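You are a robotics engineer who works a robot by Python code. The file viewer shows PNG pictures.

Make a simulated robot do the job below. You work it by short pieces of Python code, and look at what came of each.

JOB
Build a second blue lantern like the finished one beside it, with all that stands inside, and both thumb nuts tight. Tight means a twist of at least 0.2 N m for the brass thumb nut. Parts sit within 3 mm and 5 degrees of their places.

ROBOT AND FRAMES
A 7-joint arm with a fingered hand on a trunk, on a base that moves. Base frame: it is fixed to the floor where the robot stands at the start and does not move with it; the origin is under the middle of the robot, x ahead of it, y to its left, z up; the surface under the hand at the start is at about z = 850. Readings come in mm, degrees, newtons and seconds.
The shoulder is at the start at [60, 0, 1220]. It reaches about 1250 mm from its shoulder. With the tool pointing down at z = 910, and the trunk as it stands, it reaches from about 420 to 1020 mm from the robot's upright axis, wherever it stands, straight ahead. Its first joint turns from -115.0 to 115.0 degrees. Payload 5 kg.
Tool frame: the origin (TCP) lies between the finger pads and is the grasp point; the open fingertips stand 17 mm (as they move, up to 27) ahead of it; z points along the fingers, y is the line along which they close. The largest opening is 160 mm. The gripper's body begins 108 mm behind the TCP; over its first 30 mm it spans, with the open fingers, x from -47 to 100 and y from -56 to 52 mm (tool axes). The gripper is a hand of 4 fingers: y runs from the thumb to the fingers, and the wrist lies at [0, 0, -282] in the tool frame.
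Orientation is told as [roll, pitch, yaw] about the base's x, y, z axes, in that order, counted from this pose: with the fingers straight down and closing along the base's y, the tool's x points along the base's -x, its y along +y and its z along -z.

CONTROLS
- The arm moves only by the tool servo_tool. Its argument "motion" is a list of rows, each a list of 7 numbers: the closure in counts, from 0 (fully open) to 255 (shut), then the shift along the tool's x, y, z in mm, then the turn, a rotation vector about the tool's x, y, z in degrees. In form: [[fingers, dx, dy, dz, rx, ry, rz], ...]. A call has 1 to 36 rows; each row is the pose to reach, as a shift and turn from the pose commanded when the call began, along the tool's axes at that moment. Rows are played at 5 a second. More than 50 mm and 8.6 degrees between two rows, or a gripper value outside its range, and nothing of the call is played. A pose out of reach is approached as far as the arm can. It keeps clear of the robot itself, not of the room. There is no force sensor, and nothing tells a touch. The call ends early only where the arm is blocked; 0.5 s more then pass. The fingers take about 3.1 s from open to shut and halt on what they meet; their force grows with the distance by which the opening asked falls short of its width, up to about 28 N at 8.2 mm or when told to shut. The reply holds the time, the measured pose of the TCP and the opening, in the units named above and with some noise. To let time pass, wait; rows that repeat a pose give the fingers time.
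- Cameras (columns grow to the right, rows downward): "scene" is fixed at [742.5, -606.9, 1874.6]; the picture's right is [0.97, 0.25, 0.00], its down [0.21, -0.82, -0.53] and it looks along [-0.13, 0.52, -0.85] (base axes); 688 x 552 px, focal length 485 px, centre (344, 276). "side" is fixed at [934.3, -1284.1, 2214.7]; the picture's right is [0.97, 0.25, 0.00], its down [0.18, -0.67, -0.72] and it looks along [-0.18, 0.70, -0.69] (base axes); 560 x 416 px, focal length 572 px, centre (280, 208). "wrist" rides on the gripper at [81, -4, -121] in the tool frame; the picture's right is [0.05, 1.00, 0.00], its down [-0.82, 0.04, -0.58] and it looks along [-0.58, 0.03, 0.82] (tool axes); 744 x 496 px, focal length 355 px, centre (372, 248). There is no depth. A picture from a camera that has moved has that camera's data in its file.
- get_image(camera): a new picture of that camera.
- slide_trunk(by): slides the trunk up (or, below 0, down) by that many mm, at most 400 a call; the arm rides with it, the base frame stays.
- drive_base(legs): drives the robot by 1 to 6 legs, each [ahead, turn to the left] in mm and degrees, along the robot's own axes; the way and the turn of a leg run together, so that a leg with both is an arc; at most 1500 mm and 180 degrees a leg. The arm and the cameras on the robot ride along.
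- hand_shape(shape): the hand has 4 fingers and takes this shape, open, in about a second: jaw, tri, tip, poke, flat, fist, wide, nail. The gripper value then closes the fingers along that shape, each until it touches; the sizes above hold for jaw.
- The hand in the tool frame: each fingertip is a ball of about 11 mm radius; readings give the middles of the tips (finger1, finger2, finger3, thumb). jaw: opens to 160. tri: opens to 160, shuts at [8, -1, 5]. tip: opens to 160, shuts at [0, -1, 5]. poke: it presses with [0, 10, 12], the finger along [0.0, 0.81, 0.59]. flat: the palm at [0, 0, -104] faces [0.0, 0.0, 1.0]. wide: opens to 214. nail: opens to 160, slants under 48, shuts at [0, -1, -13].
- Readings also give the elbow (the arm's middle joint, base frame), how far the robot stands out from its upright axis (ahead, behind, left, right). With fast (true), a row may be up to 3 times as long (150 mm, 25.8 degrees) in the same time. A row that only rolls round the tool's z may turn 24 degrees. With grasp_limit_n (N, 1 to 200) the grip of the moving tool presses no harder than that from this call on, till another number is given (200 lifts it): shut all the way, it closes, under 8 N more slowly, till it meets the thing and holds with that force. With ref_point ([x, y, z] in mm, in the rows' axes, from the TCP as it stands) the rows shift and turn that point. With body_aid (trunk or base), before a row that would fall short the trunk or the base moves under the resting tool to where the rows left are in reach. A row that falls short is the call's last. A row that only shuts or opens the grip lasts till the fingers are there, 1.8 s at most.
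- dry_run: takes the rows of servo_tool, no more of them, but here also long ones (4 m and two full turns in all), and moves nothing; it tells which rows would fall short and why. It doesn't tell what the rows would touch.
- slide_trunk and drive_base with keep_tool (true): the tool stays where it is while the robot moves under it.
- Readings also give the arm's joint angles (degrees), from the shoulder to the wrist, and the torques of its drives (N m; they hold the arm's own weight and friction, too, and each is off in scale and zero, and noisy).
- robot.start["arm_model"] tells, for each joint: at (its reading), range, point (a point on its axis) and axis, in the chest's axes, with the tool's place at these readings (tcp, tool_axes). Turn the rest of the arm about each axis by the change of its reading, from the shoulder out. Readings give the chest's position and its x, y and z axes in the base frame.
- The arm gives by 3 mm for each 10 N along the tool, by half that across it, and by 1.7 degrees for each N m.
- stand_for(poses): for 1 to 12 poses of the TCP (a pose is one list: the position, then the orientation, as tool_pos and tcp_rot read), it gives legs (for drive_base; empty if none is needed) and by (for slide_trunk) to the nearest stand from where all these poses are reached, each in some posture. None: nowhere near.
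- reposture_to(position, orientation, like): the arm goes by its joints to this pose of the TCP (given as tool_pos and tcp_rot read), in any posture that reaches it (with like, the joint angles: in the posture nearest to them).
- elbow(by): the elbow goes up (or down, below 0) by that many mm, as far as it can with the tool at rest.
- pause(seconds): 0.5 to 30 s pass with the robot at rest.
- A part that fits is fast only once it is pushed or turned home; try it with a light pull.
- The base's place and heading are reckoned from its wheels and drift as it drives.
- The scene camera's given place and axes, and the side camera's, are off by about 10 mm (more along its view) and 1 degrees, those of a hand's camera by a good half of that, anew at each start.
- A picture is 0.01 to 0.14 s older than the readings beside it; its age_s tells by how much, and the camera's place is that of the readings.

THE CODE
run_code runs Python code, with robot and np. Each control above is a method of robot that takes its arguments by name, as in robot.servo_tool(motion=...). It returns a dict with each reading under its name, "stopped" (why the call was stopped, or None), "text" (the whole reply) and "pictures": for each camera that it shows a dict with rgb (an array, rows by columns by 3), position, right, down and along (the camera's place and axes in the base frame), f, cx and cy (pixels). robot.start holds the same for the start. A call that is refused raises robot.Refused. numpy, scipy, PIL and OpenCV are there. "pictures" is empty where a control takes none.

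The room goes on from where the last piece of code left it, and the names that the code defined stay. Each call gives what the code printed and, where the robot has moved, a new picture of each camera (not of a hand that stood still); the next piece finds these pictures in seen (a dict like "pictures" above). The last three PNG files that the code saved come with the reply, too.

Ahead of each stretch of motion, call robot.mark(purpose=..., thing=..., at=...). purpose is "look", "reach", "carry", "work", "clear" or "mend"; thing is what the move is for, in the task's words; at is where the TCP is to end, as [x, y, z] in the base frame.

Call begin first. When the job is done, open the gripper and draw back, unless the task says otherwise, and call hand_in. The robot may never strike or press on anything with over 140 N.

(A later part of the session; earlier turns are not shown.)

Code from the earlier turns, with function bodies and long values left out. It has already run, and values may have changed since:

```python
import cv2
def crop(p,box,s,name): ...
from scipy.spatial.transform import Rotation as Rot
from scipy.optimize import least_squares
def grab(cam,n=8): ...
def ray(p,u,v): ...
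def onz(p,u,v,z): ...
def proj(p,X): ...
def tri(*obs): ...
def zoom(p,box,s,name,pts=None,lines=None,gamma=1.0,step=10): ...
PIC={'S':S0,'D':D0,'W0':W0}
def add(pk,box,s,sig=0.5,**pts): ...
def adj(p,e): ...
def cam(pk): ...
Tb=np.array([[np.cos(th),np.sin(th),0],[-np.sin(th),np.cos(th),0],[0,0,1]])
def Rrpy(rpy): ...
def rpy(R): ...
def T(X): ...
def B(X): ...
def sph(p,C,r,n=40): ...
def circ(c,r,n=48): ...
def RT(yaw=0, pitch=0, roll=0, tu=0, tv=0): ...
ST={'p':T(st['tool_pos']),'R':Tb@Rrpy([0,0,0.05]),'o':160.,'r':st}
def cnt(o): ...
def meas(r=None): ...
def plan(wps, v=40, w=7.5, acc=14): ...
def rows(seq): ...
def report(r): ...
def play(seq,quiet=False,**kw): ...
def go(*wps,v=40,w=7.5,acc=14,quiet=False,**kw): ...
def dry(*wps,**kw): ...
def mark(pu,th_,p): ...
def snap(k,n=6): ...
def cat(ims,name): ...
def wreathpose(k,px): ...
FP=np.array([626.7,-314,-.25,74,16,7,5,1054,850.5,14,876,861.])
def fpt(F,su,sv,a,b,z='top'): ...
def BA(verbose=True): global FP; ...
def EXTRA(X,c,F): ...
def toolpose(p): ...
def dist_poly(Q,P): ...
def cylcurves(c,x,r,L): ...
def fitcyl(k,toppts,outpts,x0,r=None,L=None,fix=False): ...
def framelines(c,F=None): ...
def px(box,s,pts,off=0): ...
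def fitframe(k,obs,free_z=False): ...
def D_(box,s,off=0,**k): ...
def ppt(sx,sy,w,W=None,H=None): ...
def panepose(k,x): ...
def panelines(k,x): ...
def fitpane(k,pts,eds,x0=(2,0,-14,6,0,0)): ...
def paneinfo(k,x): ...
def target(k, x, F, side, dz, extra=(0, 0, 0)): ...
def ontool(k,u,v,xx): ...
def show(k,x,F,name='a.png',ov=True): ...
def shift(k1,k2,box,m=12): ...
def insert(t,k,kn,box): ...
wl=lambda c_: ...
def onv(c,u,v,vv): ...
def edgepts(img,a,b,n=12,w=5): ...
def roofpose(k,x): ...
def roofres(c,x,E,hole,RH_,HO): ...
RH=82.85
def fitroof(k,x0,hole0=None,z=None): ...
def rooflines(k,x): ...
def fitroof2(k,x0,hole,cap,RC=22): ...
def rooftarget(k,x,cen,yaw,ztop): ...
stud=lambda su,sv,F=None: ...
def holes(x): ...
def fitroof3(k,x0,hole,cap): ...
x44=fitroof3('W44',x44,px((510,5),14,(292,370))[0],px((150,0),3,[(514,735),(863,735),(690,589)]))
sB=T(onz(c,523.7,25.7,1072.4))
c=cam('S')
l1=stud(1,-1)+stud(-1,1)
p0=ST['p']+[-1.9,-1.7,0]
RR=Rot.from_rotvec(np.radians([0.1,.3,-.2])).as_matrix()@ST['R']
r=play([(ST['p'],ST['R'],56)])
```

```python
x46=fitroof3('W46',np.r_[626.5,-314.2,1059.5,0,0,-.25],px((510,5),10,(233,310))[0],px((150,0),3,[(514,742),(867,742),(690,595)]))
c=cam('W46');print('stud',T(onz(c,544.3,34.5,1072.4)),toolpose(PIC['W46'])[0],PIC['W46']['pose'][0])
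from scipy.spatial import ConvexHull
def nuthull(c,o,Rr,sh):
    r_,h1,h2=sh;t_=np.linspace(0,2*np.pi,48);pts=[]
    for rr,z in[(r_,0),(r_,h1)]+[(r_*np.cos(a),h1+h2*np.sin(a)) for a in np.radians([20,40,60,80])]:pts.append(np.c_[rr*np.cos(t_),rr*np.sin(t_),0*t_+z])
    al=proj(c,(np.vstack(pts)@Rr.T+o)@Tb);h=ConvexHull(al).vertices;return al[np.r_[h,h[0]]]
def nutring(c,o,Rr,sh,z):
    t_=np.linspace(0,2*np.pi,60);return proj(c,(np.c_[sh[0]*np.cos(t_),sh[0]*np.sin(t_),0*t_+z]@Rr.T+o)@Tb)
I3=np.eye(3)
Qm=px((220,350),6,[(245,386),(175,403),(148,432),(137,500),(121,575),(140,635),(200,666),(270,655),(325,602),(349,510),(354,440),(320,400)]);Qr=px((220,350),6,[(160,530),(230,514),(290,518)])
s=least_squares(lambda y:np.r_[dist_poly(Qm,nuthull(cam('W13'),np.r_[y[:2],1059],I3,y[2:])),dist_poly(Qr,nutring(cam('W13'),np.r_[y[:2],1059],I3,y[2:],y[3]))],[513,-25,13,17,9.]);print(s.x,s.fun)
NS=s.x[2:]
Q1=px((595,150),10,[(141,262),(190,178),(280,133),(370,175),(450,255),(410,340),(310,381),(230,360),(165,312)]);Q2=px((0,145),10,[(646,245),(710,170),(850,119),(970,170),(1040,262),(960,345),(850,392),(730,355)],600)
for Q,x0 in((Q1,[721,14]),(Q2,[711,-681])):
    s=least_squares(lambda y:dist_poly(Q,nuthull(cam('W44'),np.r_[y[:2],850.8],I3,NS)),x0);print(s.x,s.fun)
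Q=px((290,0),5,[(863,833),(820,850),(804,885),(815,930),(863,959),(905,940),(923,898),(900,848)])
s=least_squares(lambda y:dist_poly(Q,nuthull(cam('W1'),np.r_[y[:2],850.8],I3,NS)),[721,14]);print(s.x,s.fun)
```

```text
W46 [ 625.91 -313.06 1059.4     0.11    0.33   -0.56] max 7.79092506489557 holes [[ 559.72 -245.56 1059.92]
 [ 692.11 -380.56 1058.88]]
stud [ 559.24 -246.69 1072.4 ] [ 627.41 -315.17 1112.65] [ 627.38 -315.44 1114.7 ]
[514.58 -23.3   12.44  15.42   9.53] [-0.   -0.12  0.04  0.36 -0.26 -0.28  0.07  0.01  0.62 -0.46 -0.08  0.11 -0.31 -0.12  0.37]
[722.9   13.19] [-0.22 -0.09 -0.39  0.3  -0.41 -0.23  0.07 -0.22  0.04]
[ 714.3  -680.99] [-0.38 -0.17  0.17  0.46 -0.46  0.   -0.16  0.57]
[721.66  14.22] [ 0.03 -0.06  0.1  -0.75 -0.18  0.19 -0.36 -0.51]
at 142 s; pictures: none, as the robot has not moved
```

```python
mark('reach','thumb nut',[722.3,14,868.5])
wps=[dict(p=[627.8,-314,1172],v=25,r=20),dict(p=[690,-30,1150],r=90,R=RT(24),o=42),dict(p=[720,13.5,1000],r=30),dict(p=[721.5,13.5,915],v=30,o=40)]
dry(*wps);r=go(*wps);snap('W47',10);print(r['fingertips'])
c=cam('W47');zoom(PIC['W47'],(300,130,450,260),7,'a.png',gamma=.8,lines=[nuthull(c,np.array([722.3,13.7,850.8]),I3,NS)])
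```

```text
18 every row is in reach
fingertips at the last pose, as now bent (base frame): [[630.0, 254.0, 909.0], [651.0, 275.0, 909.0], [674.0, 295.0, 909.0], [705.0, 217.0, 911.0]]
t 146.5 pos [720.58  12.06 915.  ] err [-0.92 -1.44  0.  ] rerr [ 0.18  0.08 -0.1 ] open 40.9 stopped None
   q [-32.1, 44.0, -13.9, 103.1, 17.2, 35.1, -125.1] tau [1.17, -48.69, -5.48, -13.47, -0.27, 0.47, 0.14]
[[30.4, 29.3, 5.3], [0.0, 30.6, 5.4], [-30.0, 30.8, 5.7], [0.0, -33.2, 4.2]]
at 146 s; pictures: scene, wrist, side, a.png
```

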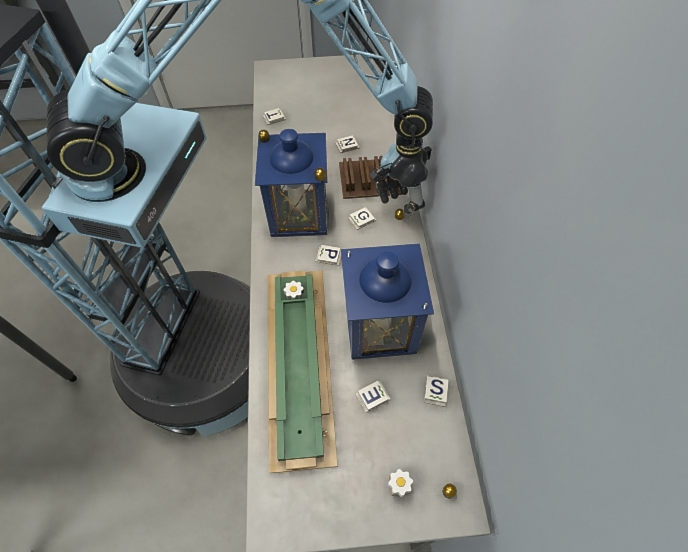

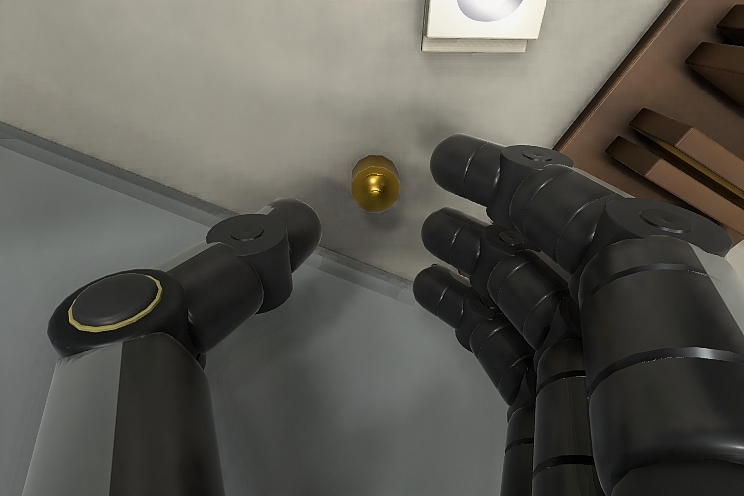

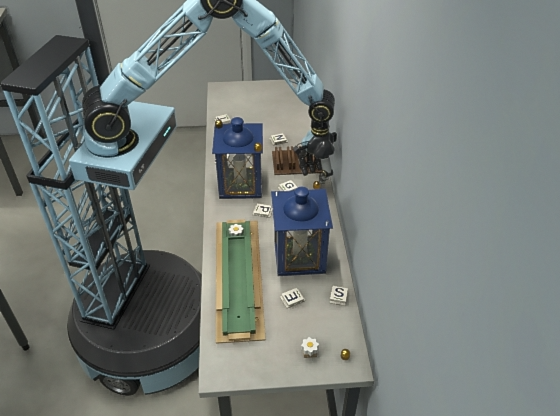

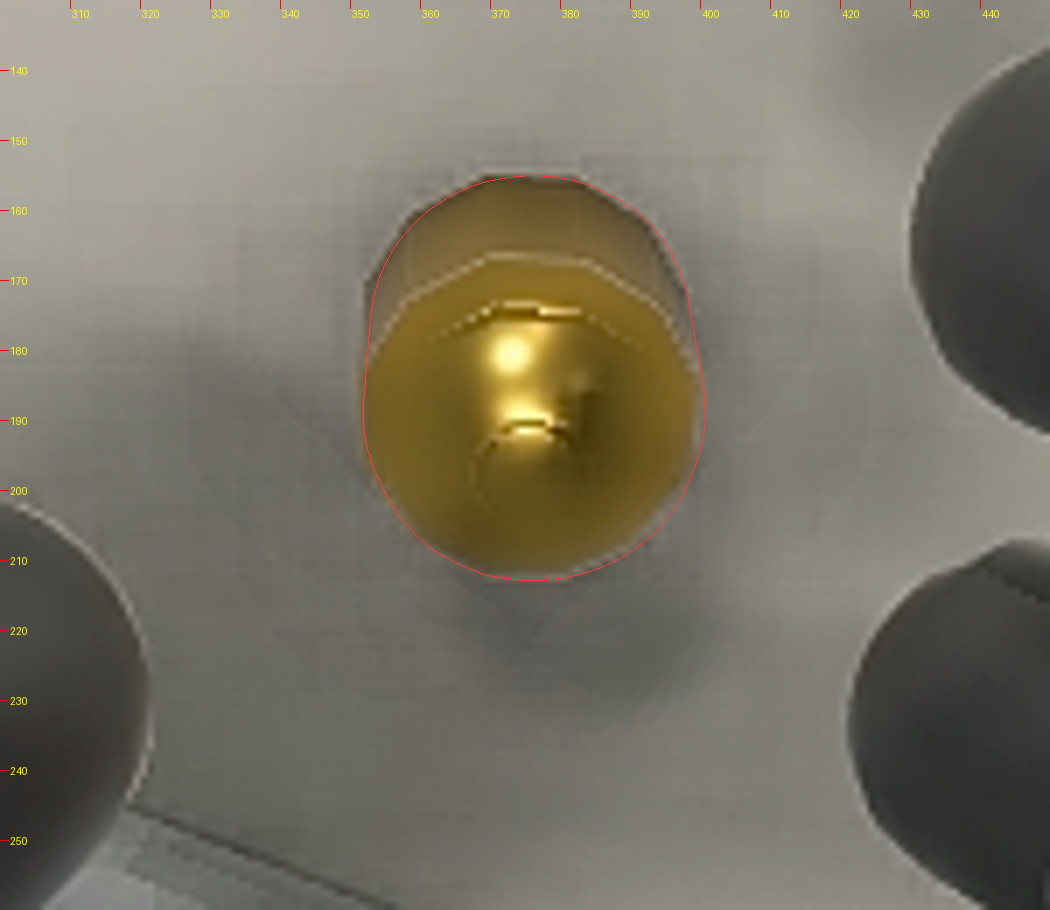

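```python
r=go(dict(p=[723,14.2,880],v=22,o=35),dict(p=[723,14.2,868.8],v=7,o=33));print(r['fingertips']);snap('W48a',6)
r=play([(ST['p'],ST['R'],16)]);print(r['fingertips']);snap('W48',10)
c=cam('W48');cat([zoom(PIC[k],(300,140,460,300),5,None,gamma=.7,lines=[nuthull(cam(k),np.array([722.3,13.5,850.8]),I3,NS)]) for k in('W48a','W48')],'a.png')
```

```text
t 147.8 pos [722.17  12.99 868.9 ] err [-0.83 -1.21  0.1 ] rerr [ 0.18  0.08 -0.1 ] open 34.4 stopped None
   q [-30.7, 48.0, -11.9, 102.3, 17.4, 31.5, -125.2] tau [1.87, -48.64, -5.36, -12.43, -0.32, 0.41, 0.09]
[[30.0, 28.4, 5.8], [0.1, 26.9, 6.0], [-30.2, 27.7, 6.6], [0.0, -28.2, 3.8]]
t 149.3 pos [722.11  12.49 870.2 ] err [-0.89 -1.71  1.4 ] rerr [ 0.18  0.08 -0.1 ] open 18.1 stopped None
   q [-30.6, 48.0, -11.9, 102.3, 17.5, 31.5, -125.3] tau [1.37, -48.11, -4.95, -12.94, -0.21, 0.79, 0.11]
[[30.3, 12.0, 3.3], [-0.2, 27.2, 6.3], [-29.8, 11.6, 4.0], [-0.3, -16.1, 2.4]]
at 149 s; pictures: scene, wrist, side, a.png
```

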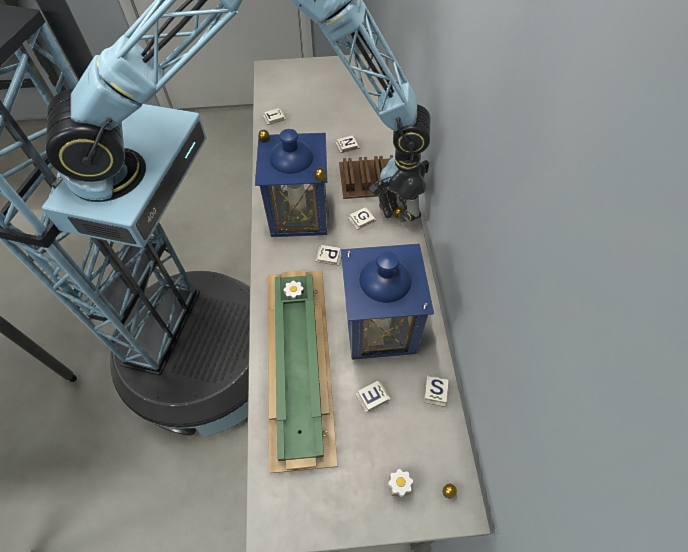

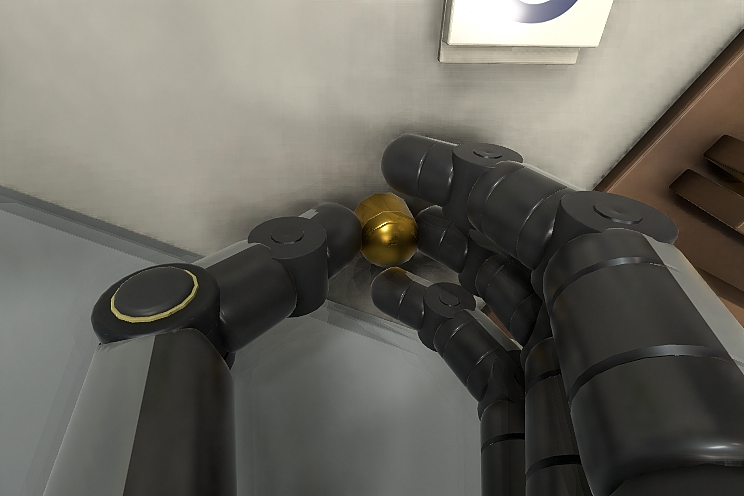

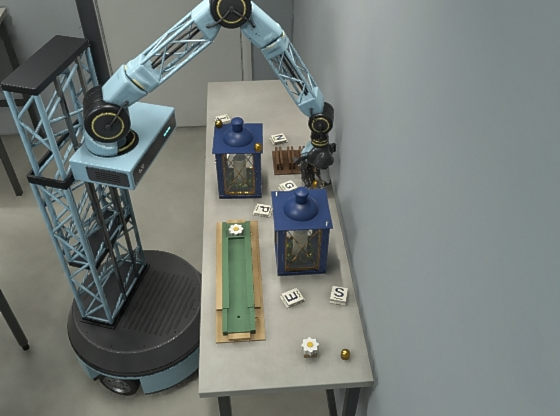

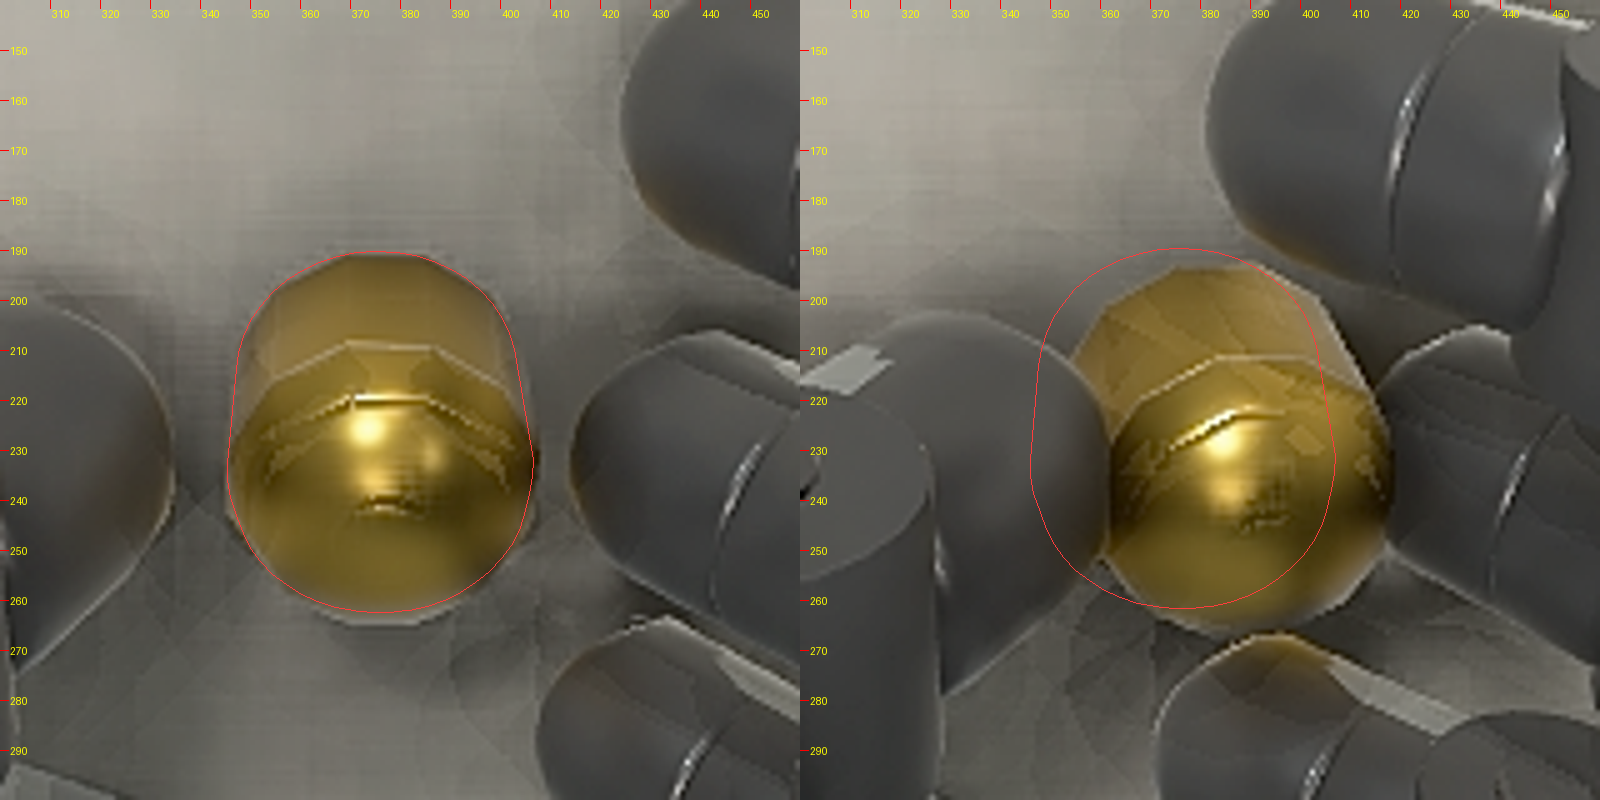

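```python
def nutfit(k,bot,top,x0,shape=None,upright=False,extra=None):
    # bot/top: {vertex index: pixel}; index 0 is left of the camera-facing flat; pose in tool axes (origin = middle of the base)
    c=cam(k);p,R=toolpose(PIC[k])
    def V(x,i,z):
        a=np.radians(-15+30*i+x[5]);Rn=Rot.from_rotvec(np.radians([x[3],x[4],0]));return x[:3]+Rn.apply([x[6]*np.cos(a),x[6]*np.sin(a),-z*x[7]])
    def f(x):
        r=[(proj(c,B(p+R@V(x,i,z)))-q)/.4 for z,d in((0,bot),(1,top)) for i,q in d.items()]
        r=list(np.ravel(r))
        if shape is not None:r+=list((x[6:8]-shape)/.02)
        if upright:
            ax=R@Rot.from_rotvec(np.radians([x[3],x[4],0])).apply([0,0,1]);r+=list(ax[:2]*3000)
        if extra:r+=list(extra(x,p,R))
        return np.array(r)
    s=least_squares(f,np.r_[x0,12.8,15.5],loss='soft_l1');x=s.x;sd=np.sqrt(np.diag(np.linalg.pinv(s.jac.T@s.jac)))
    ax=R@Rot.from_rotvec(np.radians([x[3],x[4],0])).apply([0,0,-1]);print(k,'nut',x,'sd',sd[:6],'max',np.abs(s.fun).max(),'\n   base',p+R@x[:3],'up',np.degrees(ax[:2]))
    return x,[proj(c,np.array([B(p+R@V(x,i,z)) for i in range(13)])) for z in(0,1)]
def I_(box,s,d,off=0): return {i:px(box,s,q,off)[0] for i,q in d.items()}
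bx=(300,140)
xa,La=nutfit('W48a',I_(bx,5,{-1:(275,292),0:(349,255),1:(425,256),2:(497,297)}),I_(bx,5,{-1:(270,385),0:(349,341),1:(435,348),2:(510,392)}),[0,0,18,0,0,0],upright=True,extra=lambda x,p,R:[((p+R@x[:3])[2]-850.8)/.3])
NSH=xa[6:8]
xb,Lb=nutfit('W48',I_(bx,5,{-1:(1104,311),0:(1176,268),1:(1262,263),2:(1321,297)},800),I_(bx,5,{-1:(1135,400),0:(1218,357),1:(1305,358)},800),[0,4,18,5,0,0],NSH,extra=lambda x,p,R:[(x[2]-18)/1.5])
cat([zoom(PIC[k],(330,170,430,280),8,None,gamma=.7,lines=L) for k,L in(('W48a',La),('W48',Lb))],'a.png')
```

```text
W48a nut [-1.23  1.65 19.34  0.06 -0.05 -0.53 13.37 15.88] sd [0.24 0.15 0.3  0.02 0.02 0.7 ] max 2.7616495402603647 
   base [723.    14.29 850.8 ] up [-0. -0.]
W48 nut [-1.02  3.91 17.23 10.03 -0.8   0.28 13.37 15.87] sd [0.58 0.25 1.17 0.56 0.85 1.05] max 2.3887650302361862 
   base [721.97  16.07 853.5 ] up [-4.75  8.72]
at 149 s; pictures: a.png
```

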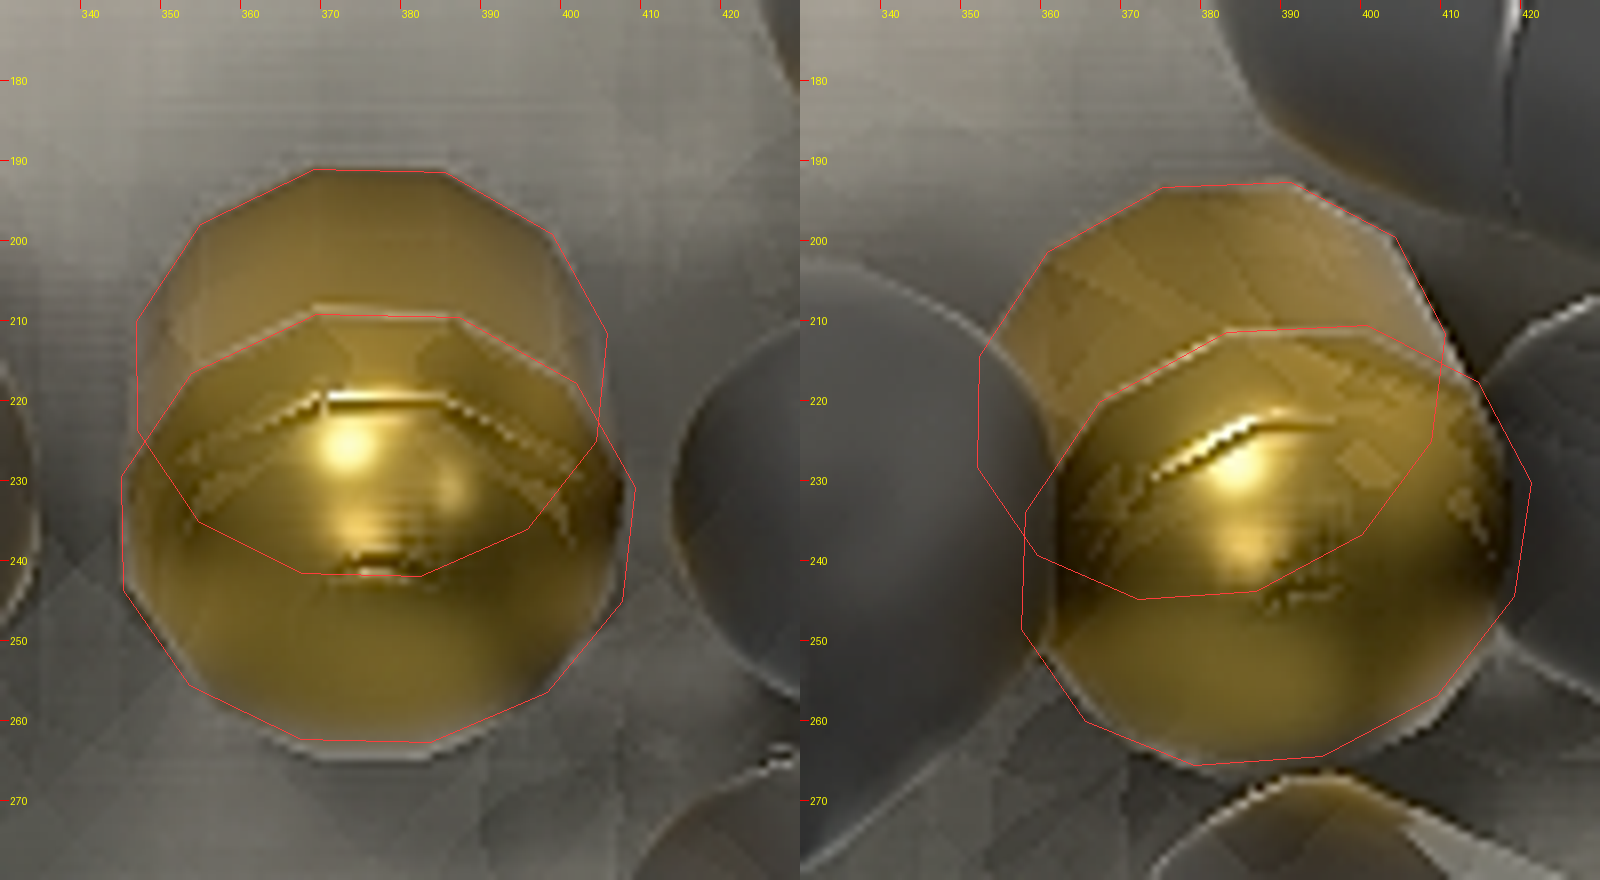

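```python
mark('carry','thumb nut',[560,-252,1088])
r=go(dict(p=[719,14.2,900],v=9));print(r['fingertips']);snap('W49',10)
cat([zoom(PIC[k],(330,170,430,280),8,None,gamma=.7) for k in('W48','W49')],'a.png')
```

```text
t 151.0 pos [717.94  12.97 900.2 ] err [-1.06 -1.23  0.2 ] rerr [ 0.18  0.08 -0.1 ] open 18.1 stopped None
   q [-31.9, 45.1, -13.5, 103.3, 17.7, 33.7, -125.5] tau [0.98, -49.0, -6.61, -11.93, -0.48, 0.61, 0.06]
[[30.2, 15.8, 4.6], [-0.3, 22.9, 6.4], [-29.6, 15.7, 5.3], [-0.3, -19.1, 4.1]]
at 151 s; pictures: scene, wrist, side, a.png
```

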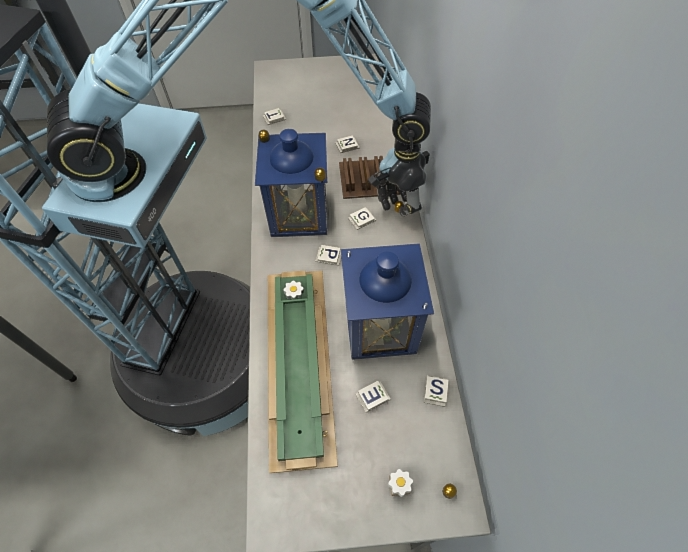

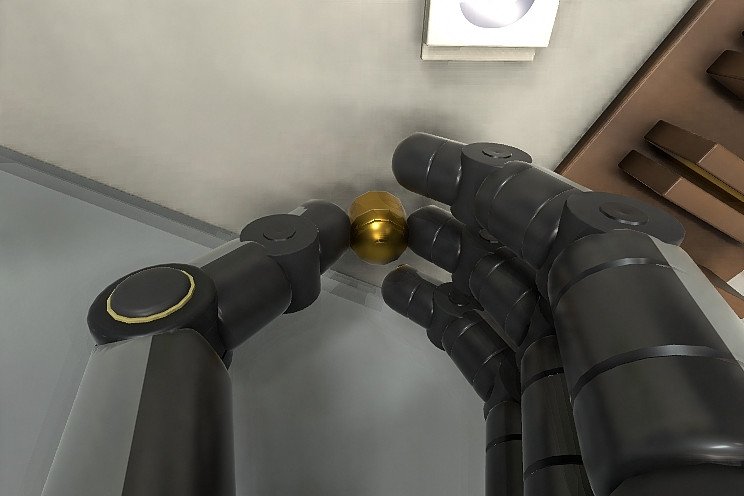

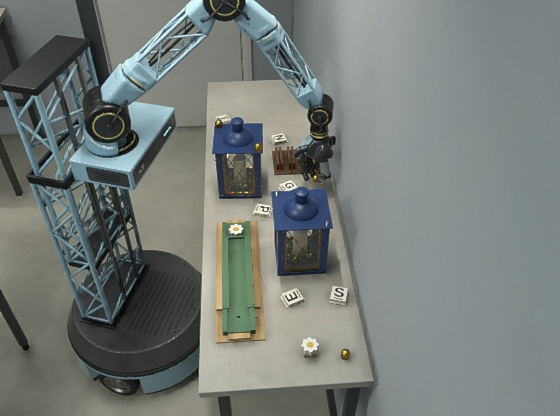

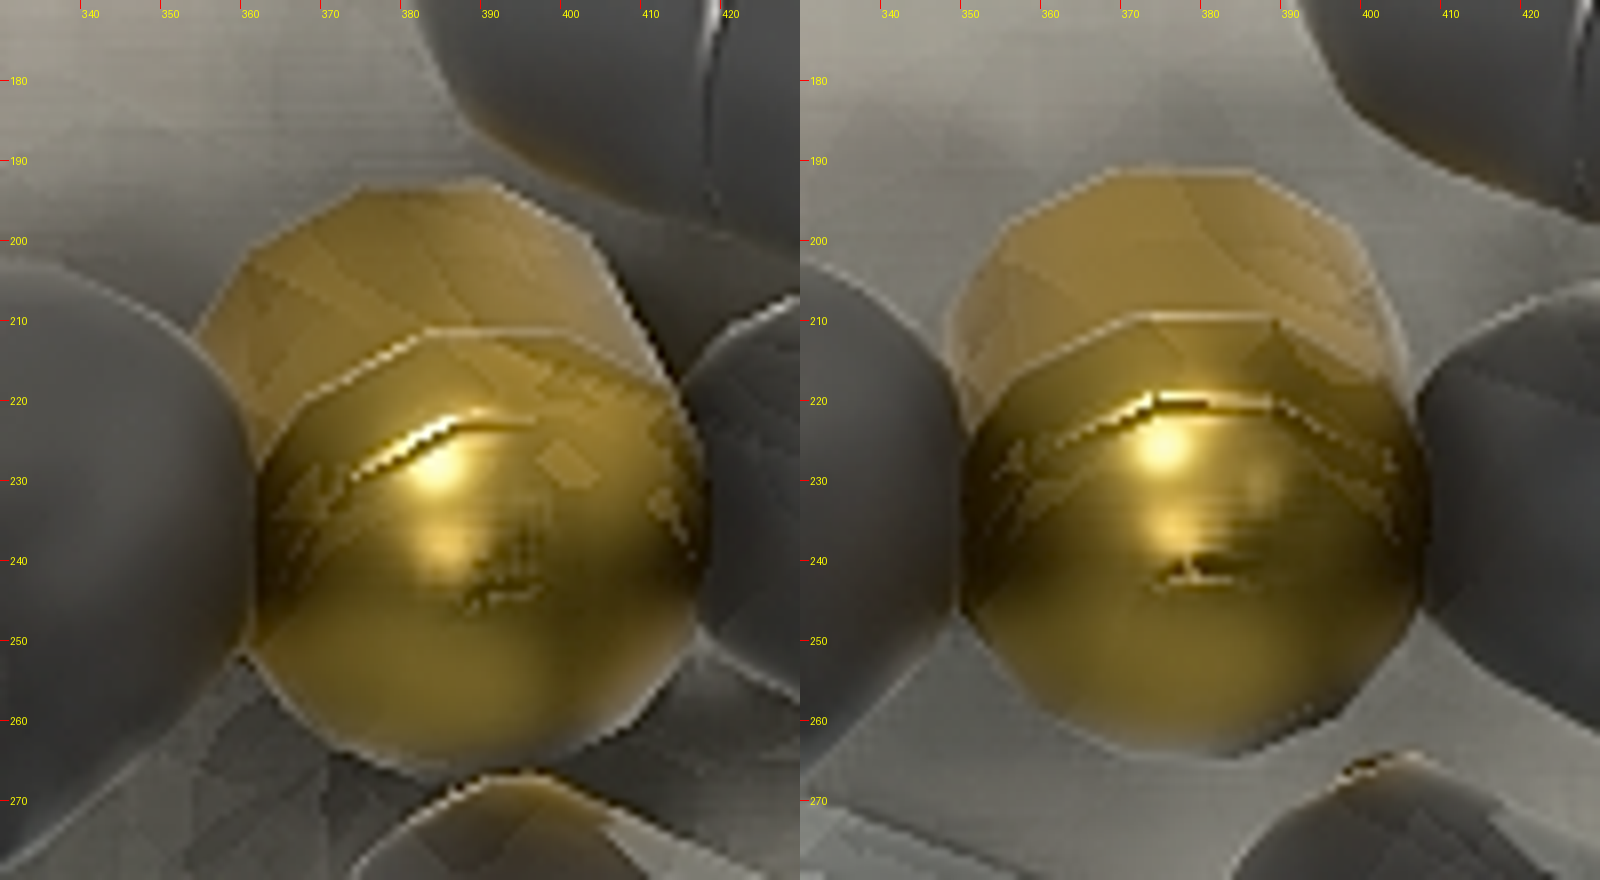

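```python
bx=(330,170)
xn,Ln_=nutfit('W49',I_(bx,8,{-2:(945,330),-1:(1000,229),0:(1118,171),1:(1251,173),2:(1355,235)},800),I_(bx,8,{-1:(1020,385),0:(1141,316),1:(1277,319),2:(1385,388)},800),[0,2,19,3,0,0],NSH,extra=lambda x,p,R:[(x[2]-19.3)/.7])
def nutR(xn,psi):   # hand orientation that holds the nut upright at yaw psi
    return RT(psi)@Rot.from_rotvec(np.radians([xn[3],xn[4],0])).as_matrix().T
SB=np.array([559.7,-246.9,1072.4])
Rn=nutR(xn,15);pn=SB+[0,0,35]-Rn@xn[:3]+[.7,1.2,0];print(pn)
wps=[dict(p=[700,0,1060],r=70),dict(p=[600,-150,1165],r=50,R=Rn),dict(p=pn+[0,0,25],r=15),dict(p=pn,v=14)]
dry(*wps);r=go(*wps,v=36);snap('W50',12);print(r['fingertips'])
c=cam('W50');zoom(PIC['W50'],(330,140,430,280),8,'a.png',gamma=.7);zoom(PIC['W50'],(330,140,430,280),8,'b.png',gamma=.7,lines=[proj(c,circ(SB,2.3)),proj(c,circ(SB-[0,0,13],4.5))])
```

```text
W49 nut [-1.5   1.8  19.64  2.96  0.17 -0.1  13.36 15.88] sd [0.39 0.19 0.74 0.65 0.62 0.67] max 3.257133574559532 
   base [719.66  15.23 879.68] up [-0.98  2.77]
[ 559.62 -248.82 1126.91]
16 every row is in reach
fingertips at the last pose, as now bent (base frame): [[576.0, -57.0, 1123.0], [597.0, -35.0, 1121.0], [626.0, -24.0, 1123.0], [621.0, -71.0, 1122.0]]
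t 154.8 pos [ 558.81 -249.21 1126.7 ] err [-0.81 -0.38 -0.21] rerr [-0.12  0.24 -0.1 ] open 18.1 stopped None
   q [-15.2, 19.0, -26.0, 114.5, 13.3, 51.2, -142.3] tau [1.61, -33.69, -5.26, -16.11, -0.17, 0.52, 0.02]
[[30.2, 15.8, 4.6], [-0.3, 22.9, 6.4], [-29.6, 15.7, 5.3], [-0.3, -19.1, 4.1]]
at 155 s; pictures: scene, wrist, side, a.png, b.png
```

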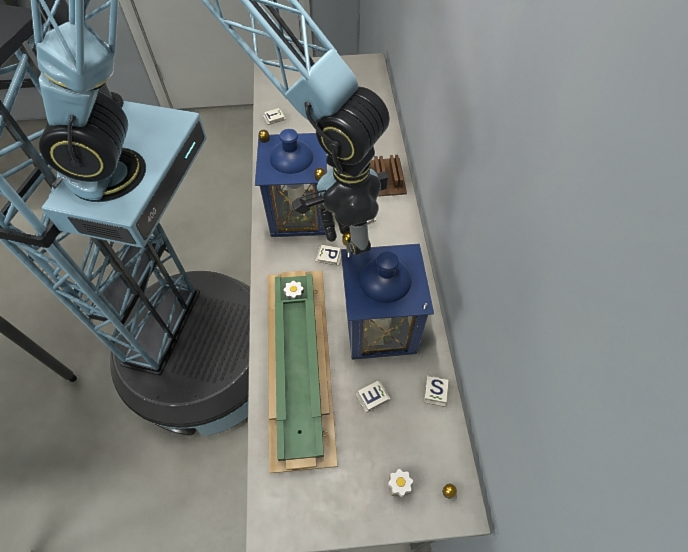

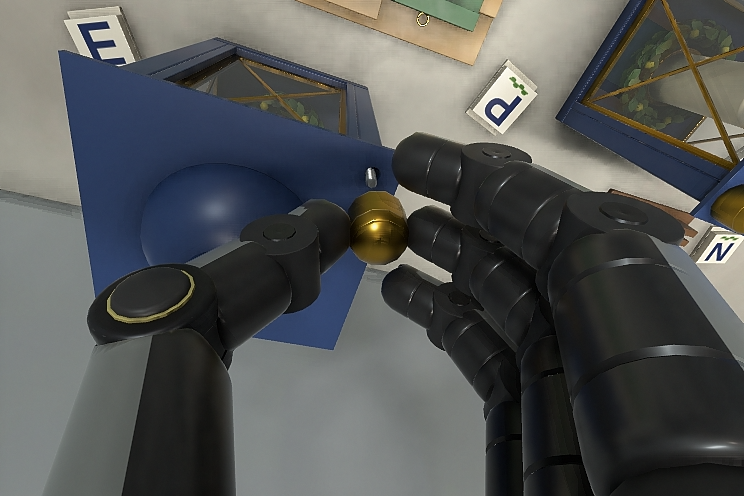

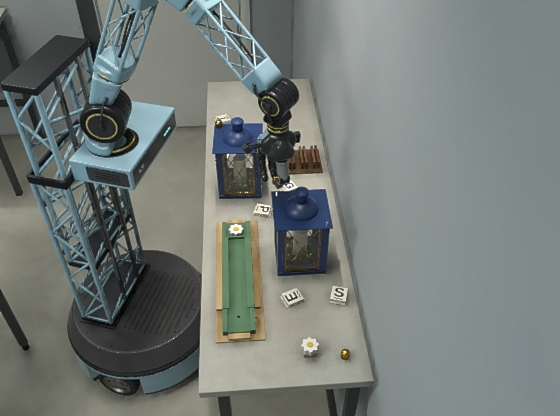

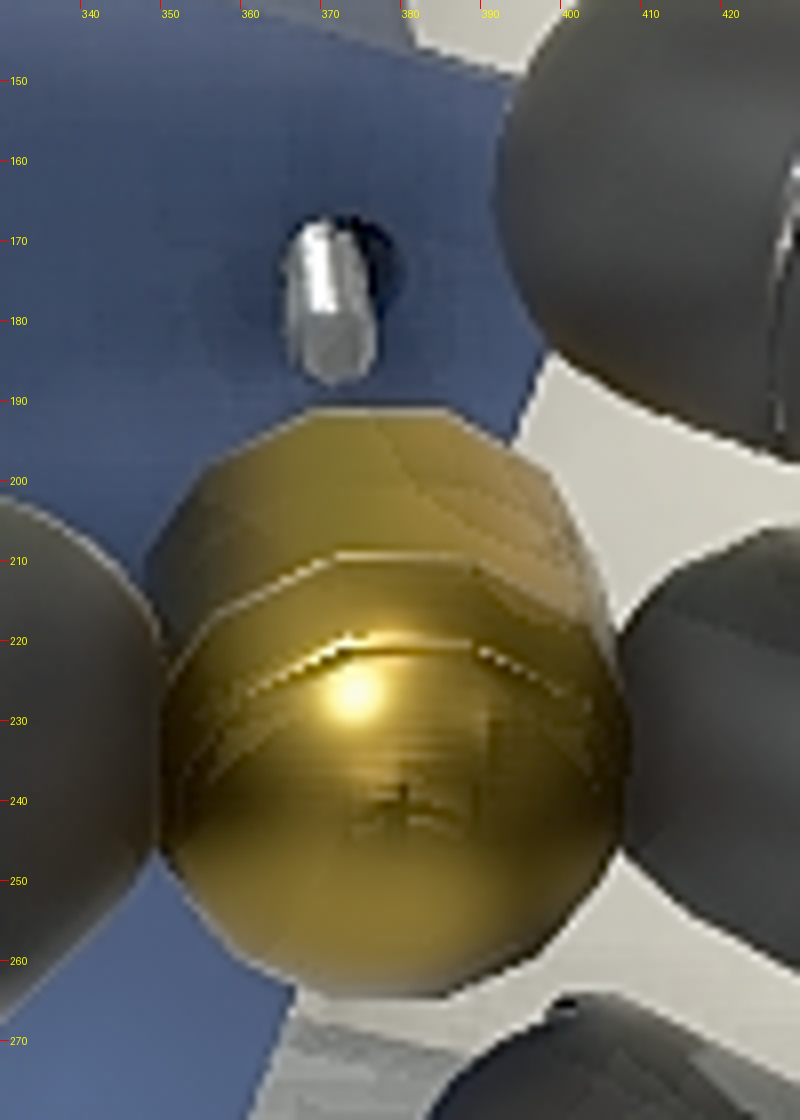

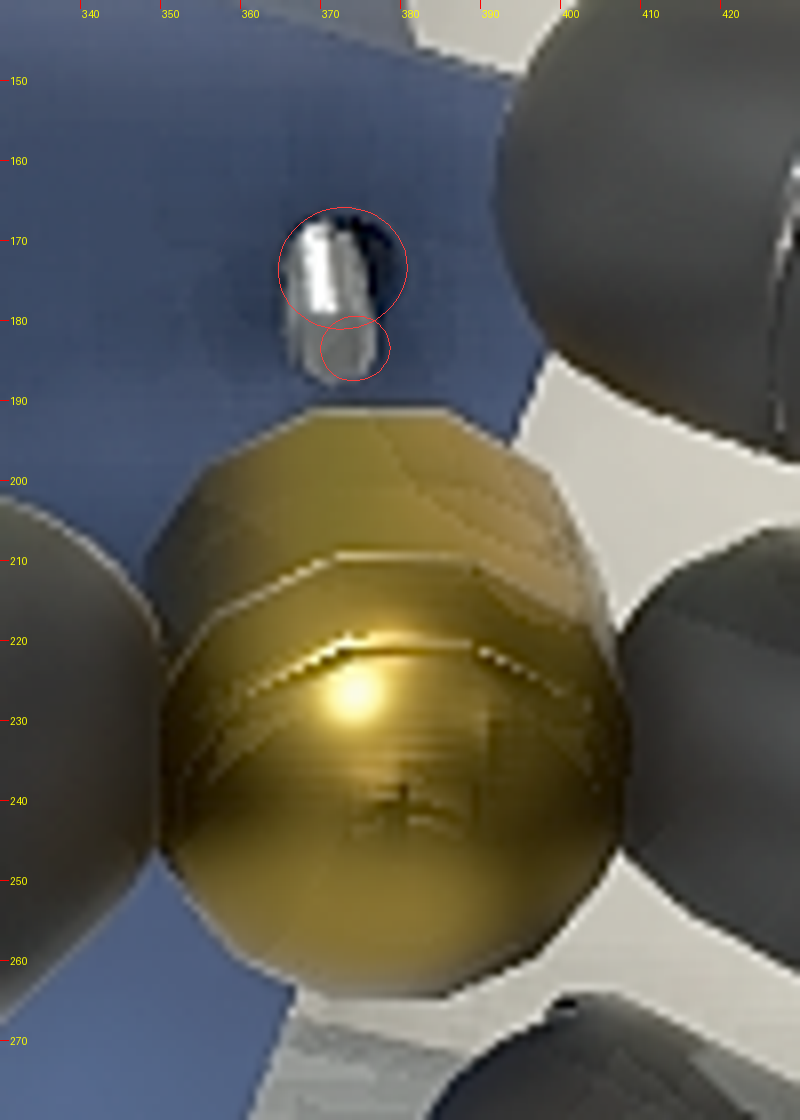

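```python
c=cam('W50');p,R=toolpose(PIC['W50']);sb=T(onz(c,371.7,183.5,1072.4));nb=p+R@xn[:3];print('stud',sb,'nut',nb)
def nutstate(k,ref='W50'):
    g=lambda k:cv2.cvtColor(PIC[k]['rgb'],cv2.COLOR_RGB2GRAY).astype(np.float32)
    return shift(ref,k,(358,203,398,226),10)
pA=ST['p']+np.r_[(sb-nb)[:2],0];pA[2]=ST['p'][2]-(nb[2]-sb[2])   # base level with the stud's tip
print(pA)
r=go(dict(p=pA+[0,0,20],v=10,r=5),dict(p=pA+[0,0,4],v=8),dict(p=pA-[0,0,2],v=2.5));print(r['fingertips']);snap('W51',10);print(nutstate('W51'))
cat([zoom(PIC[k],(330,140,430,280),7,None,gamma=.7) for k in('W50','W51')],'a.png')
```

```text
stud [ 560.04 -248.29 1072.4 ] nut [ 560.27 -248.22 1107.97]
[ 559.39 -248.89 1091.34]
t 156.5 pos [ 559.22 -249.56 1090.2 ] err [-0.17 -0.67  0.86] rerr [-0.12  0.24 -0.1 ] open 18.4 stopped None
   q [-13.8, 21.7, -24.5, 116.2, 15.1, 47.0, -143.9] tau [1.07, -36.13, -6.33, -14.78, -0.37, 0.48, 0.16]
[[30.2, 15.8, 4.6], [-0.3, 22.9, 6.4], [-29.6, 15.7, 5.3], [-0.3, -19.1, 4.1]]
(np.int64(-1), np.int64(0), 0.8708558678627014)
at 156 s; pictures: scene, wrist, side, a.png
```

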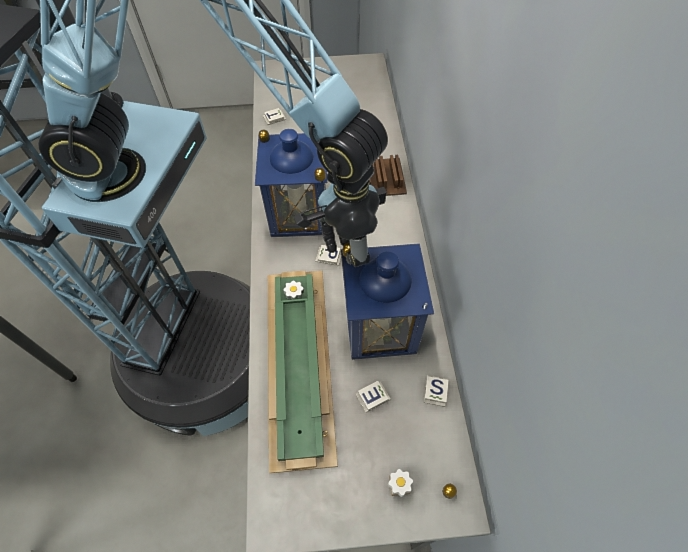

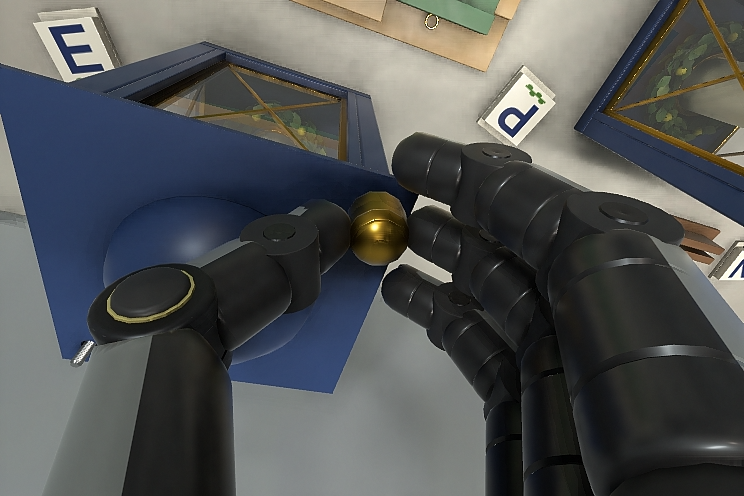

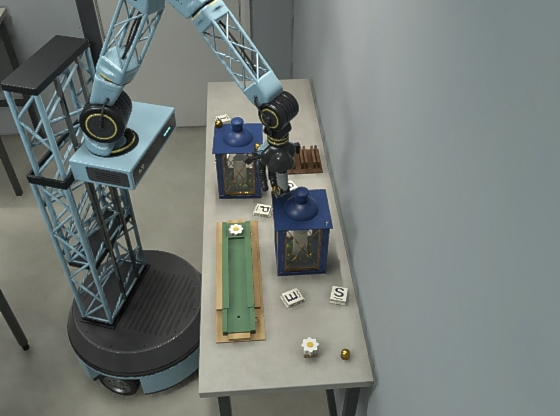

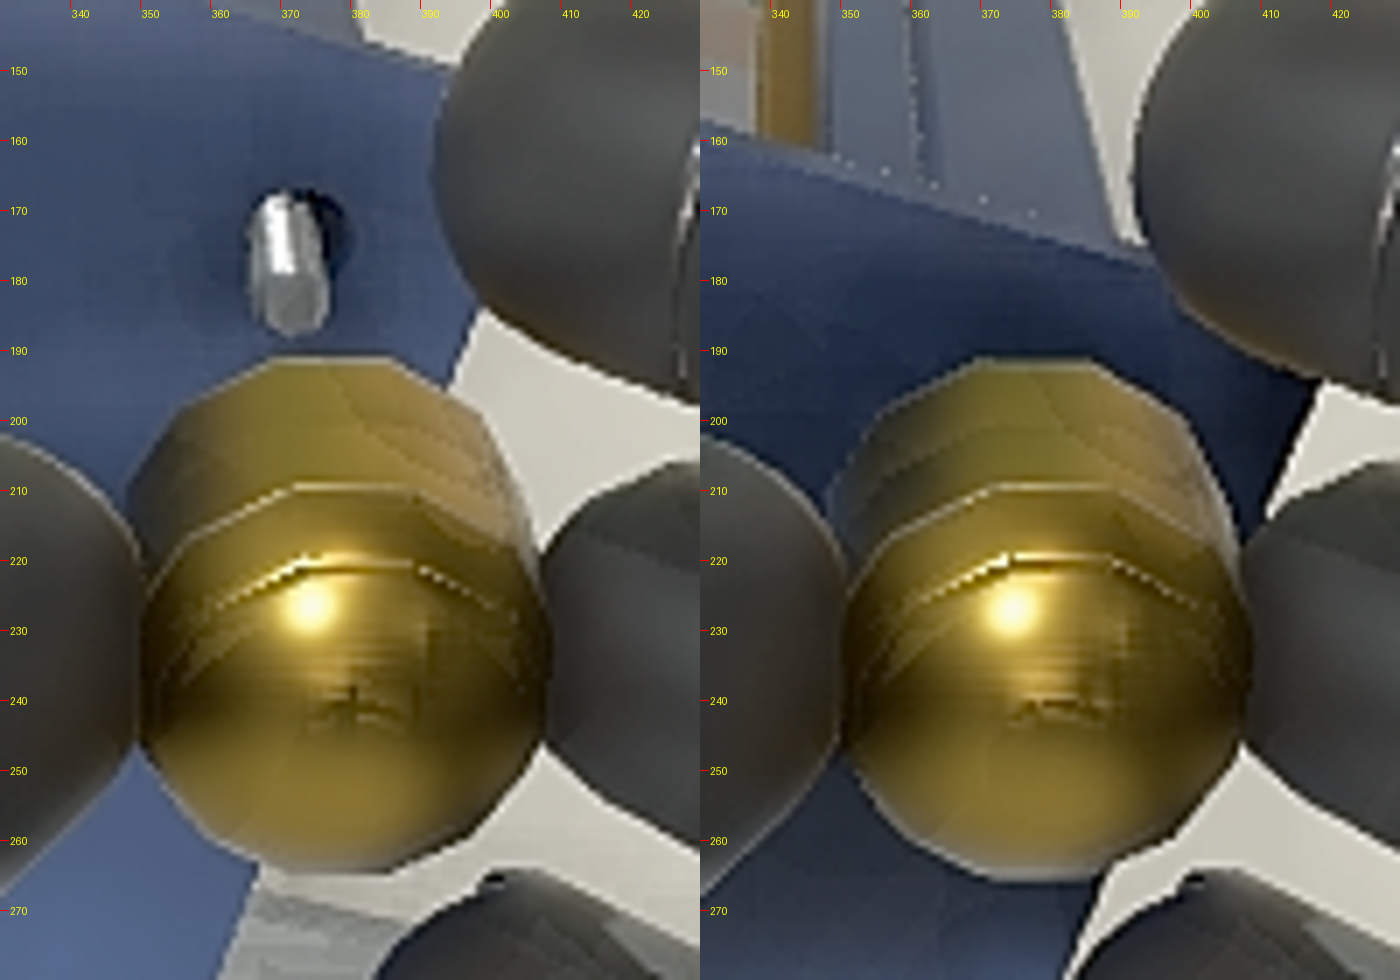

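```python
r=go(dict(p=pA-[0,0,5],v=1.5));print(r['fingertips']);snap('W52',10);print(nutstate('W52'))
for k in('W50','W51','W52'):print(toolpose(PIC[k])[0],PIC[k]['cmd'][0])
cat([zoom(PIC[k],(330,140,430,280),7,None,gamma=.7) for k in('W51','W52')],'a.png')
```

```text
t 157.1 pos [ 558.7  -250.76 1086.9 ] err [-0.69 -1.87  0.56] rerr [-0.12  0.24 -0.1 ] open 18.4 stopped None
   q [-13.6, 22.0, -24.4, 116.2, 15.3, 46.7, -144.1] tau [2.29, -35.06, -5.83, -16.46, -0.42, 0.3, 0.1]
[[30.2, 15.8, 4.6], [0.7, 24.4, 7.6], [-29.6, 15.7, 5.3], [-0.3, -19.1, 4.1]]
(np.int64(1), np.int64(-1), 0.8692753314971924)
[ 559.56 -251.31 1127.49] [ 559.62 -248.82 1126.91]
[ 558.93 -250.07 1089.37] [ 559.39 -248.89 1089.34]
[ 560.73 -251.47 1087.04] [ 559.39 -248.89 1086.34]
at 157 s; pictures: scene, wrist, side, a.png
```

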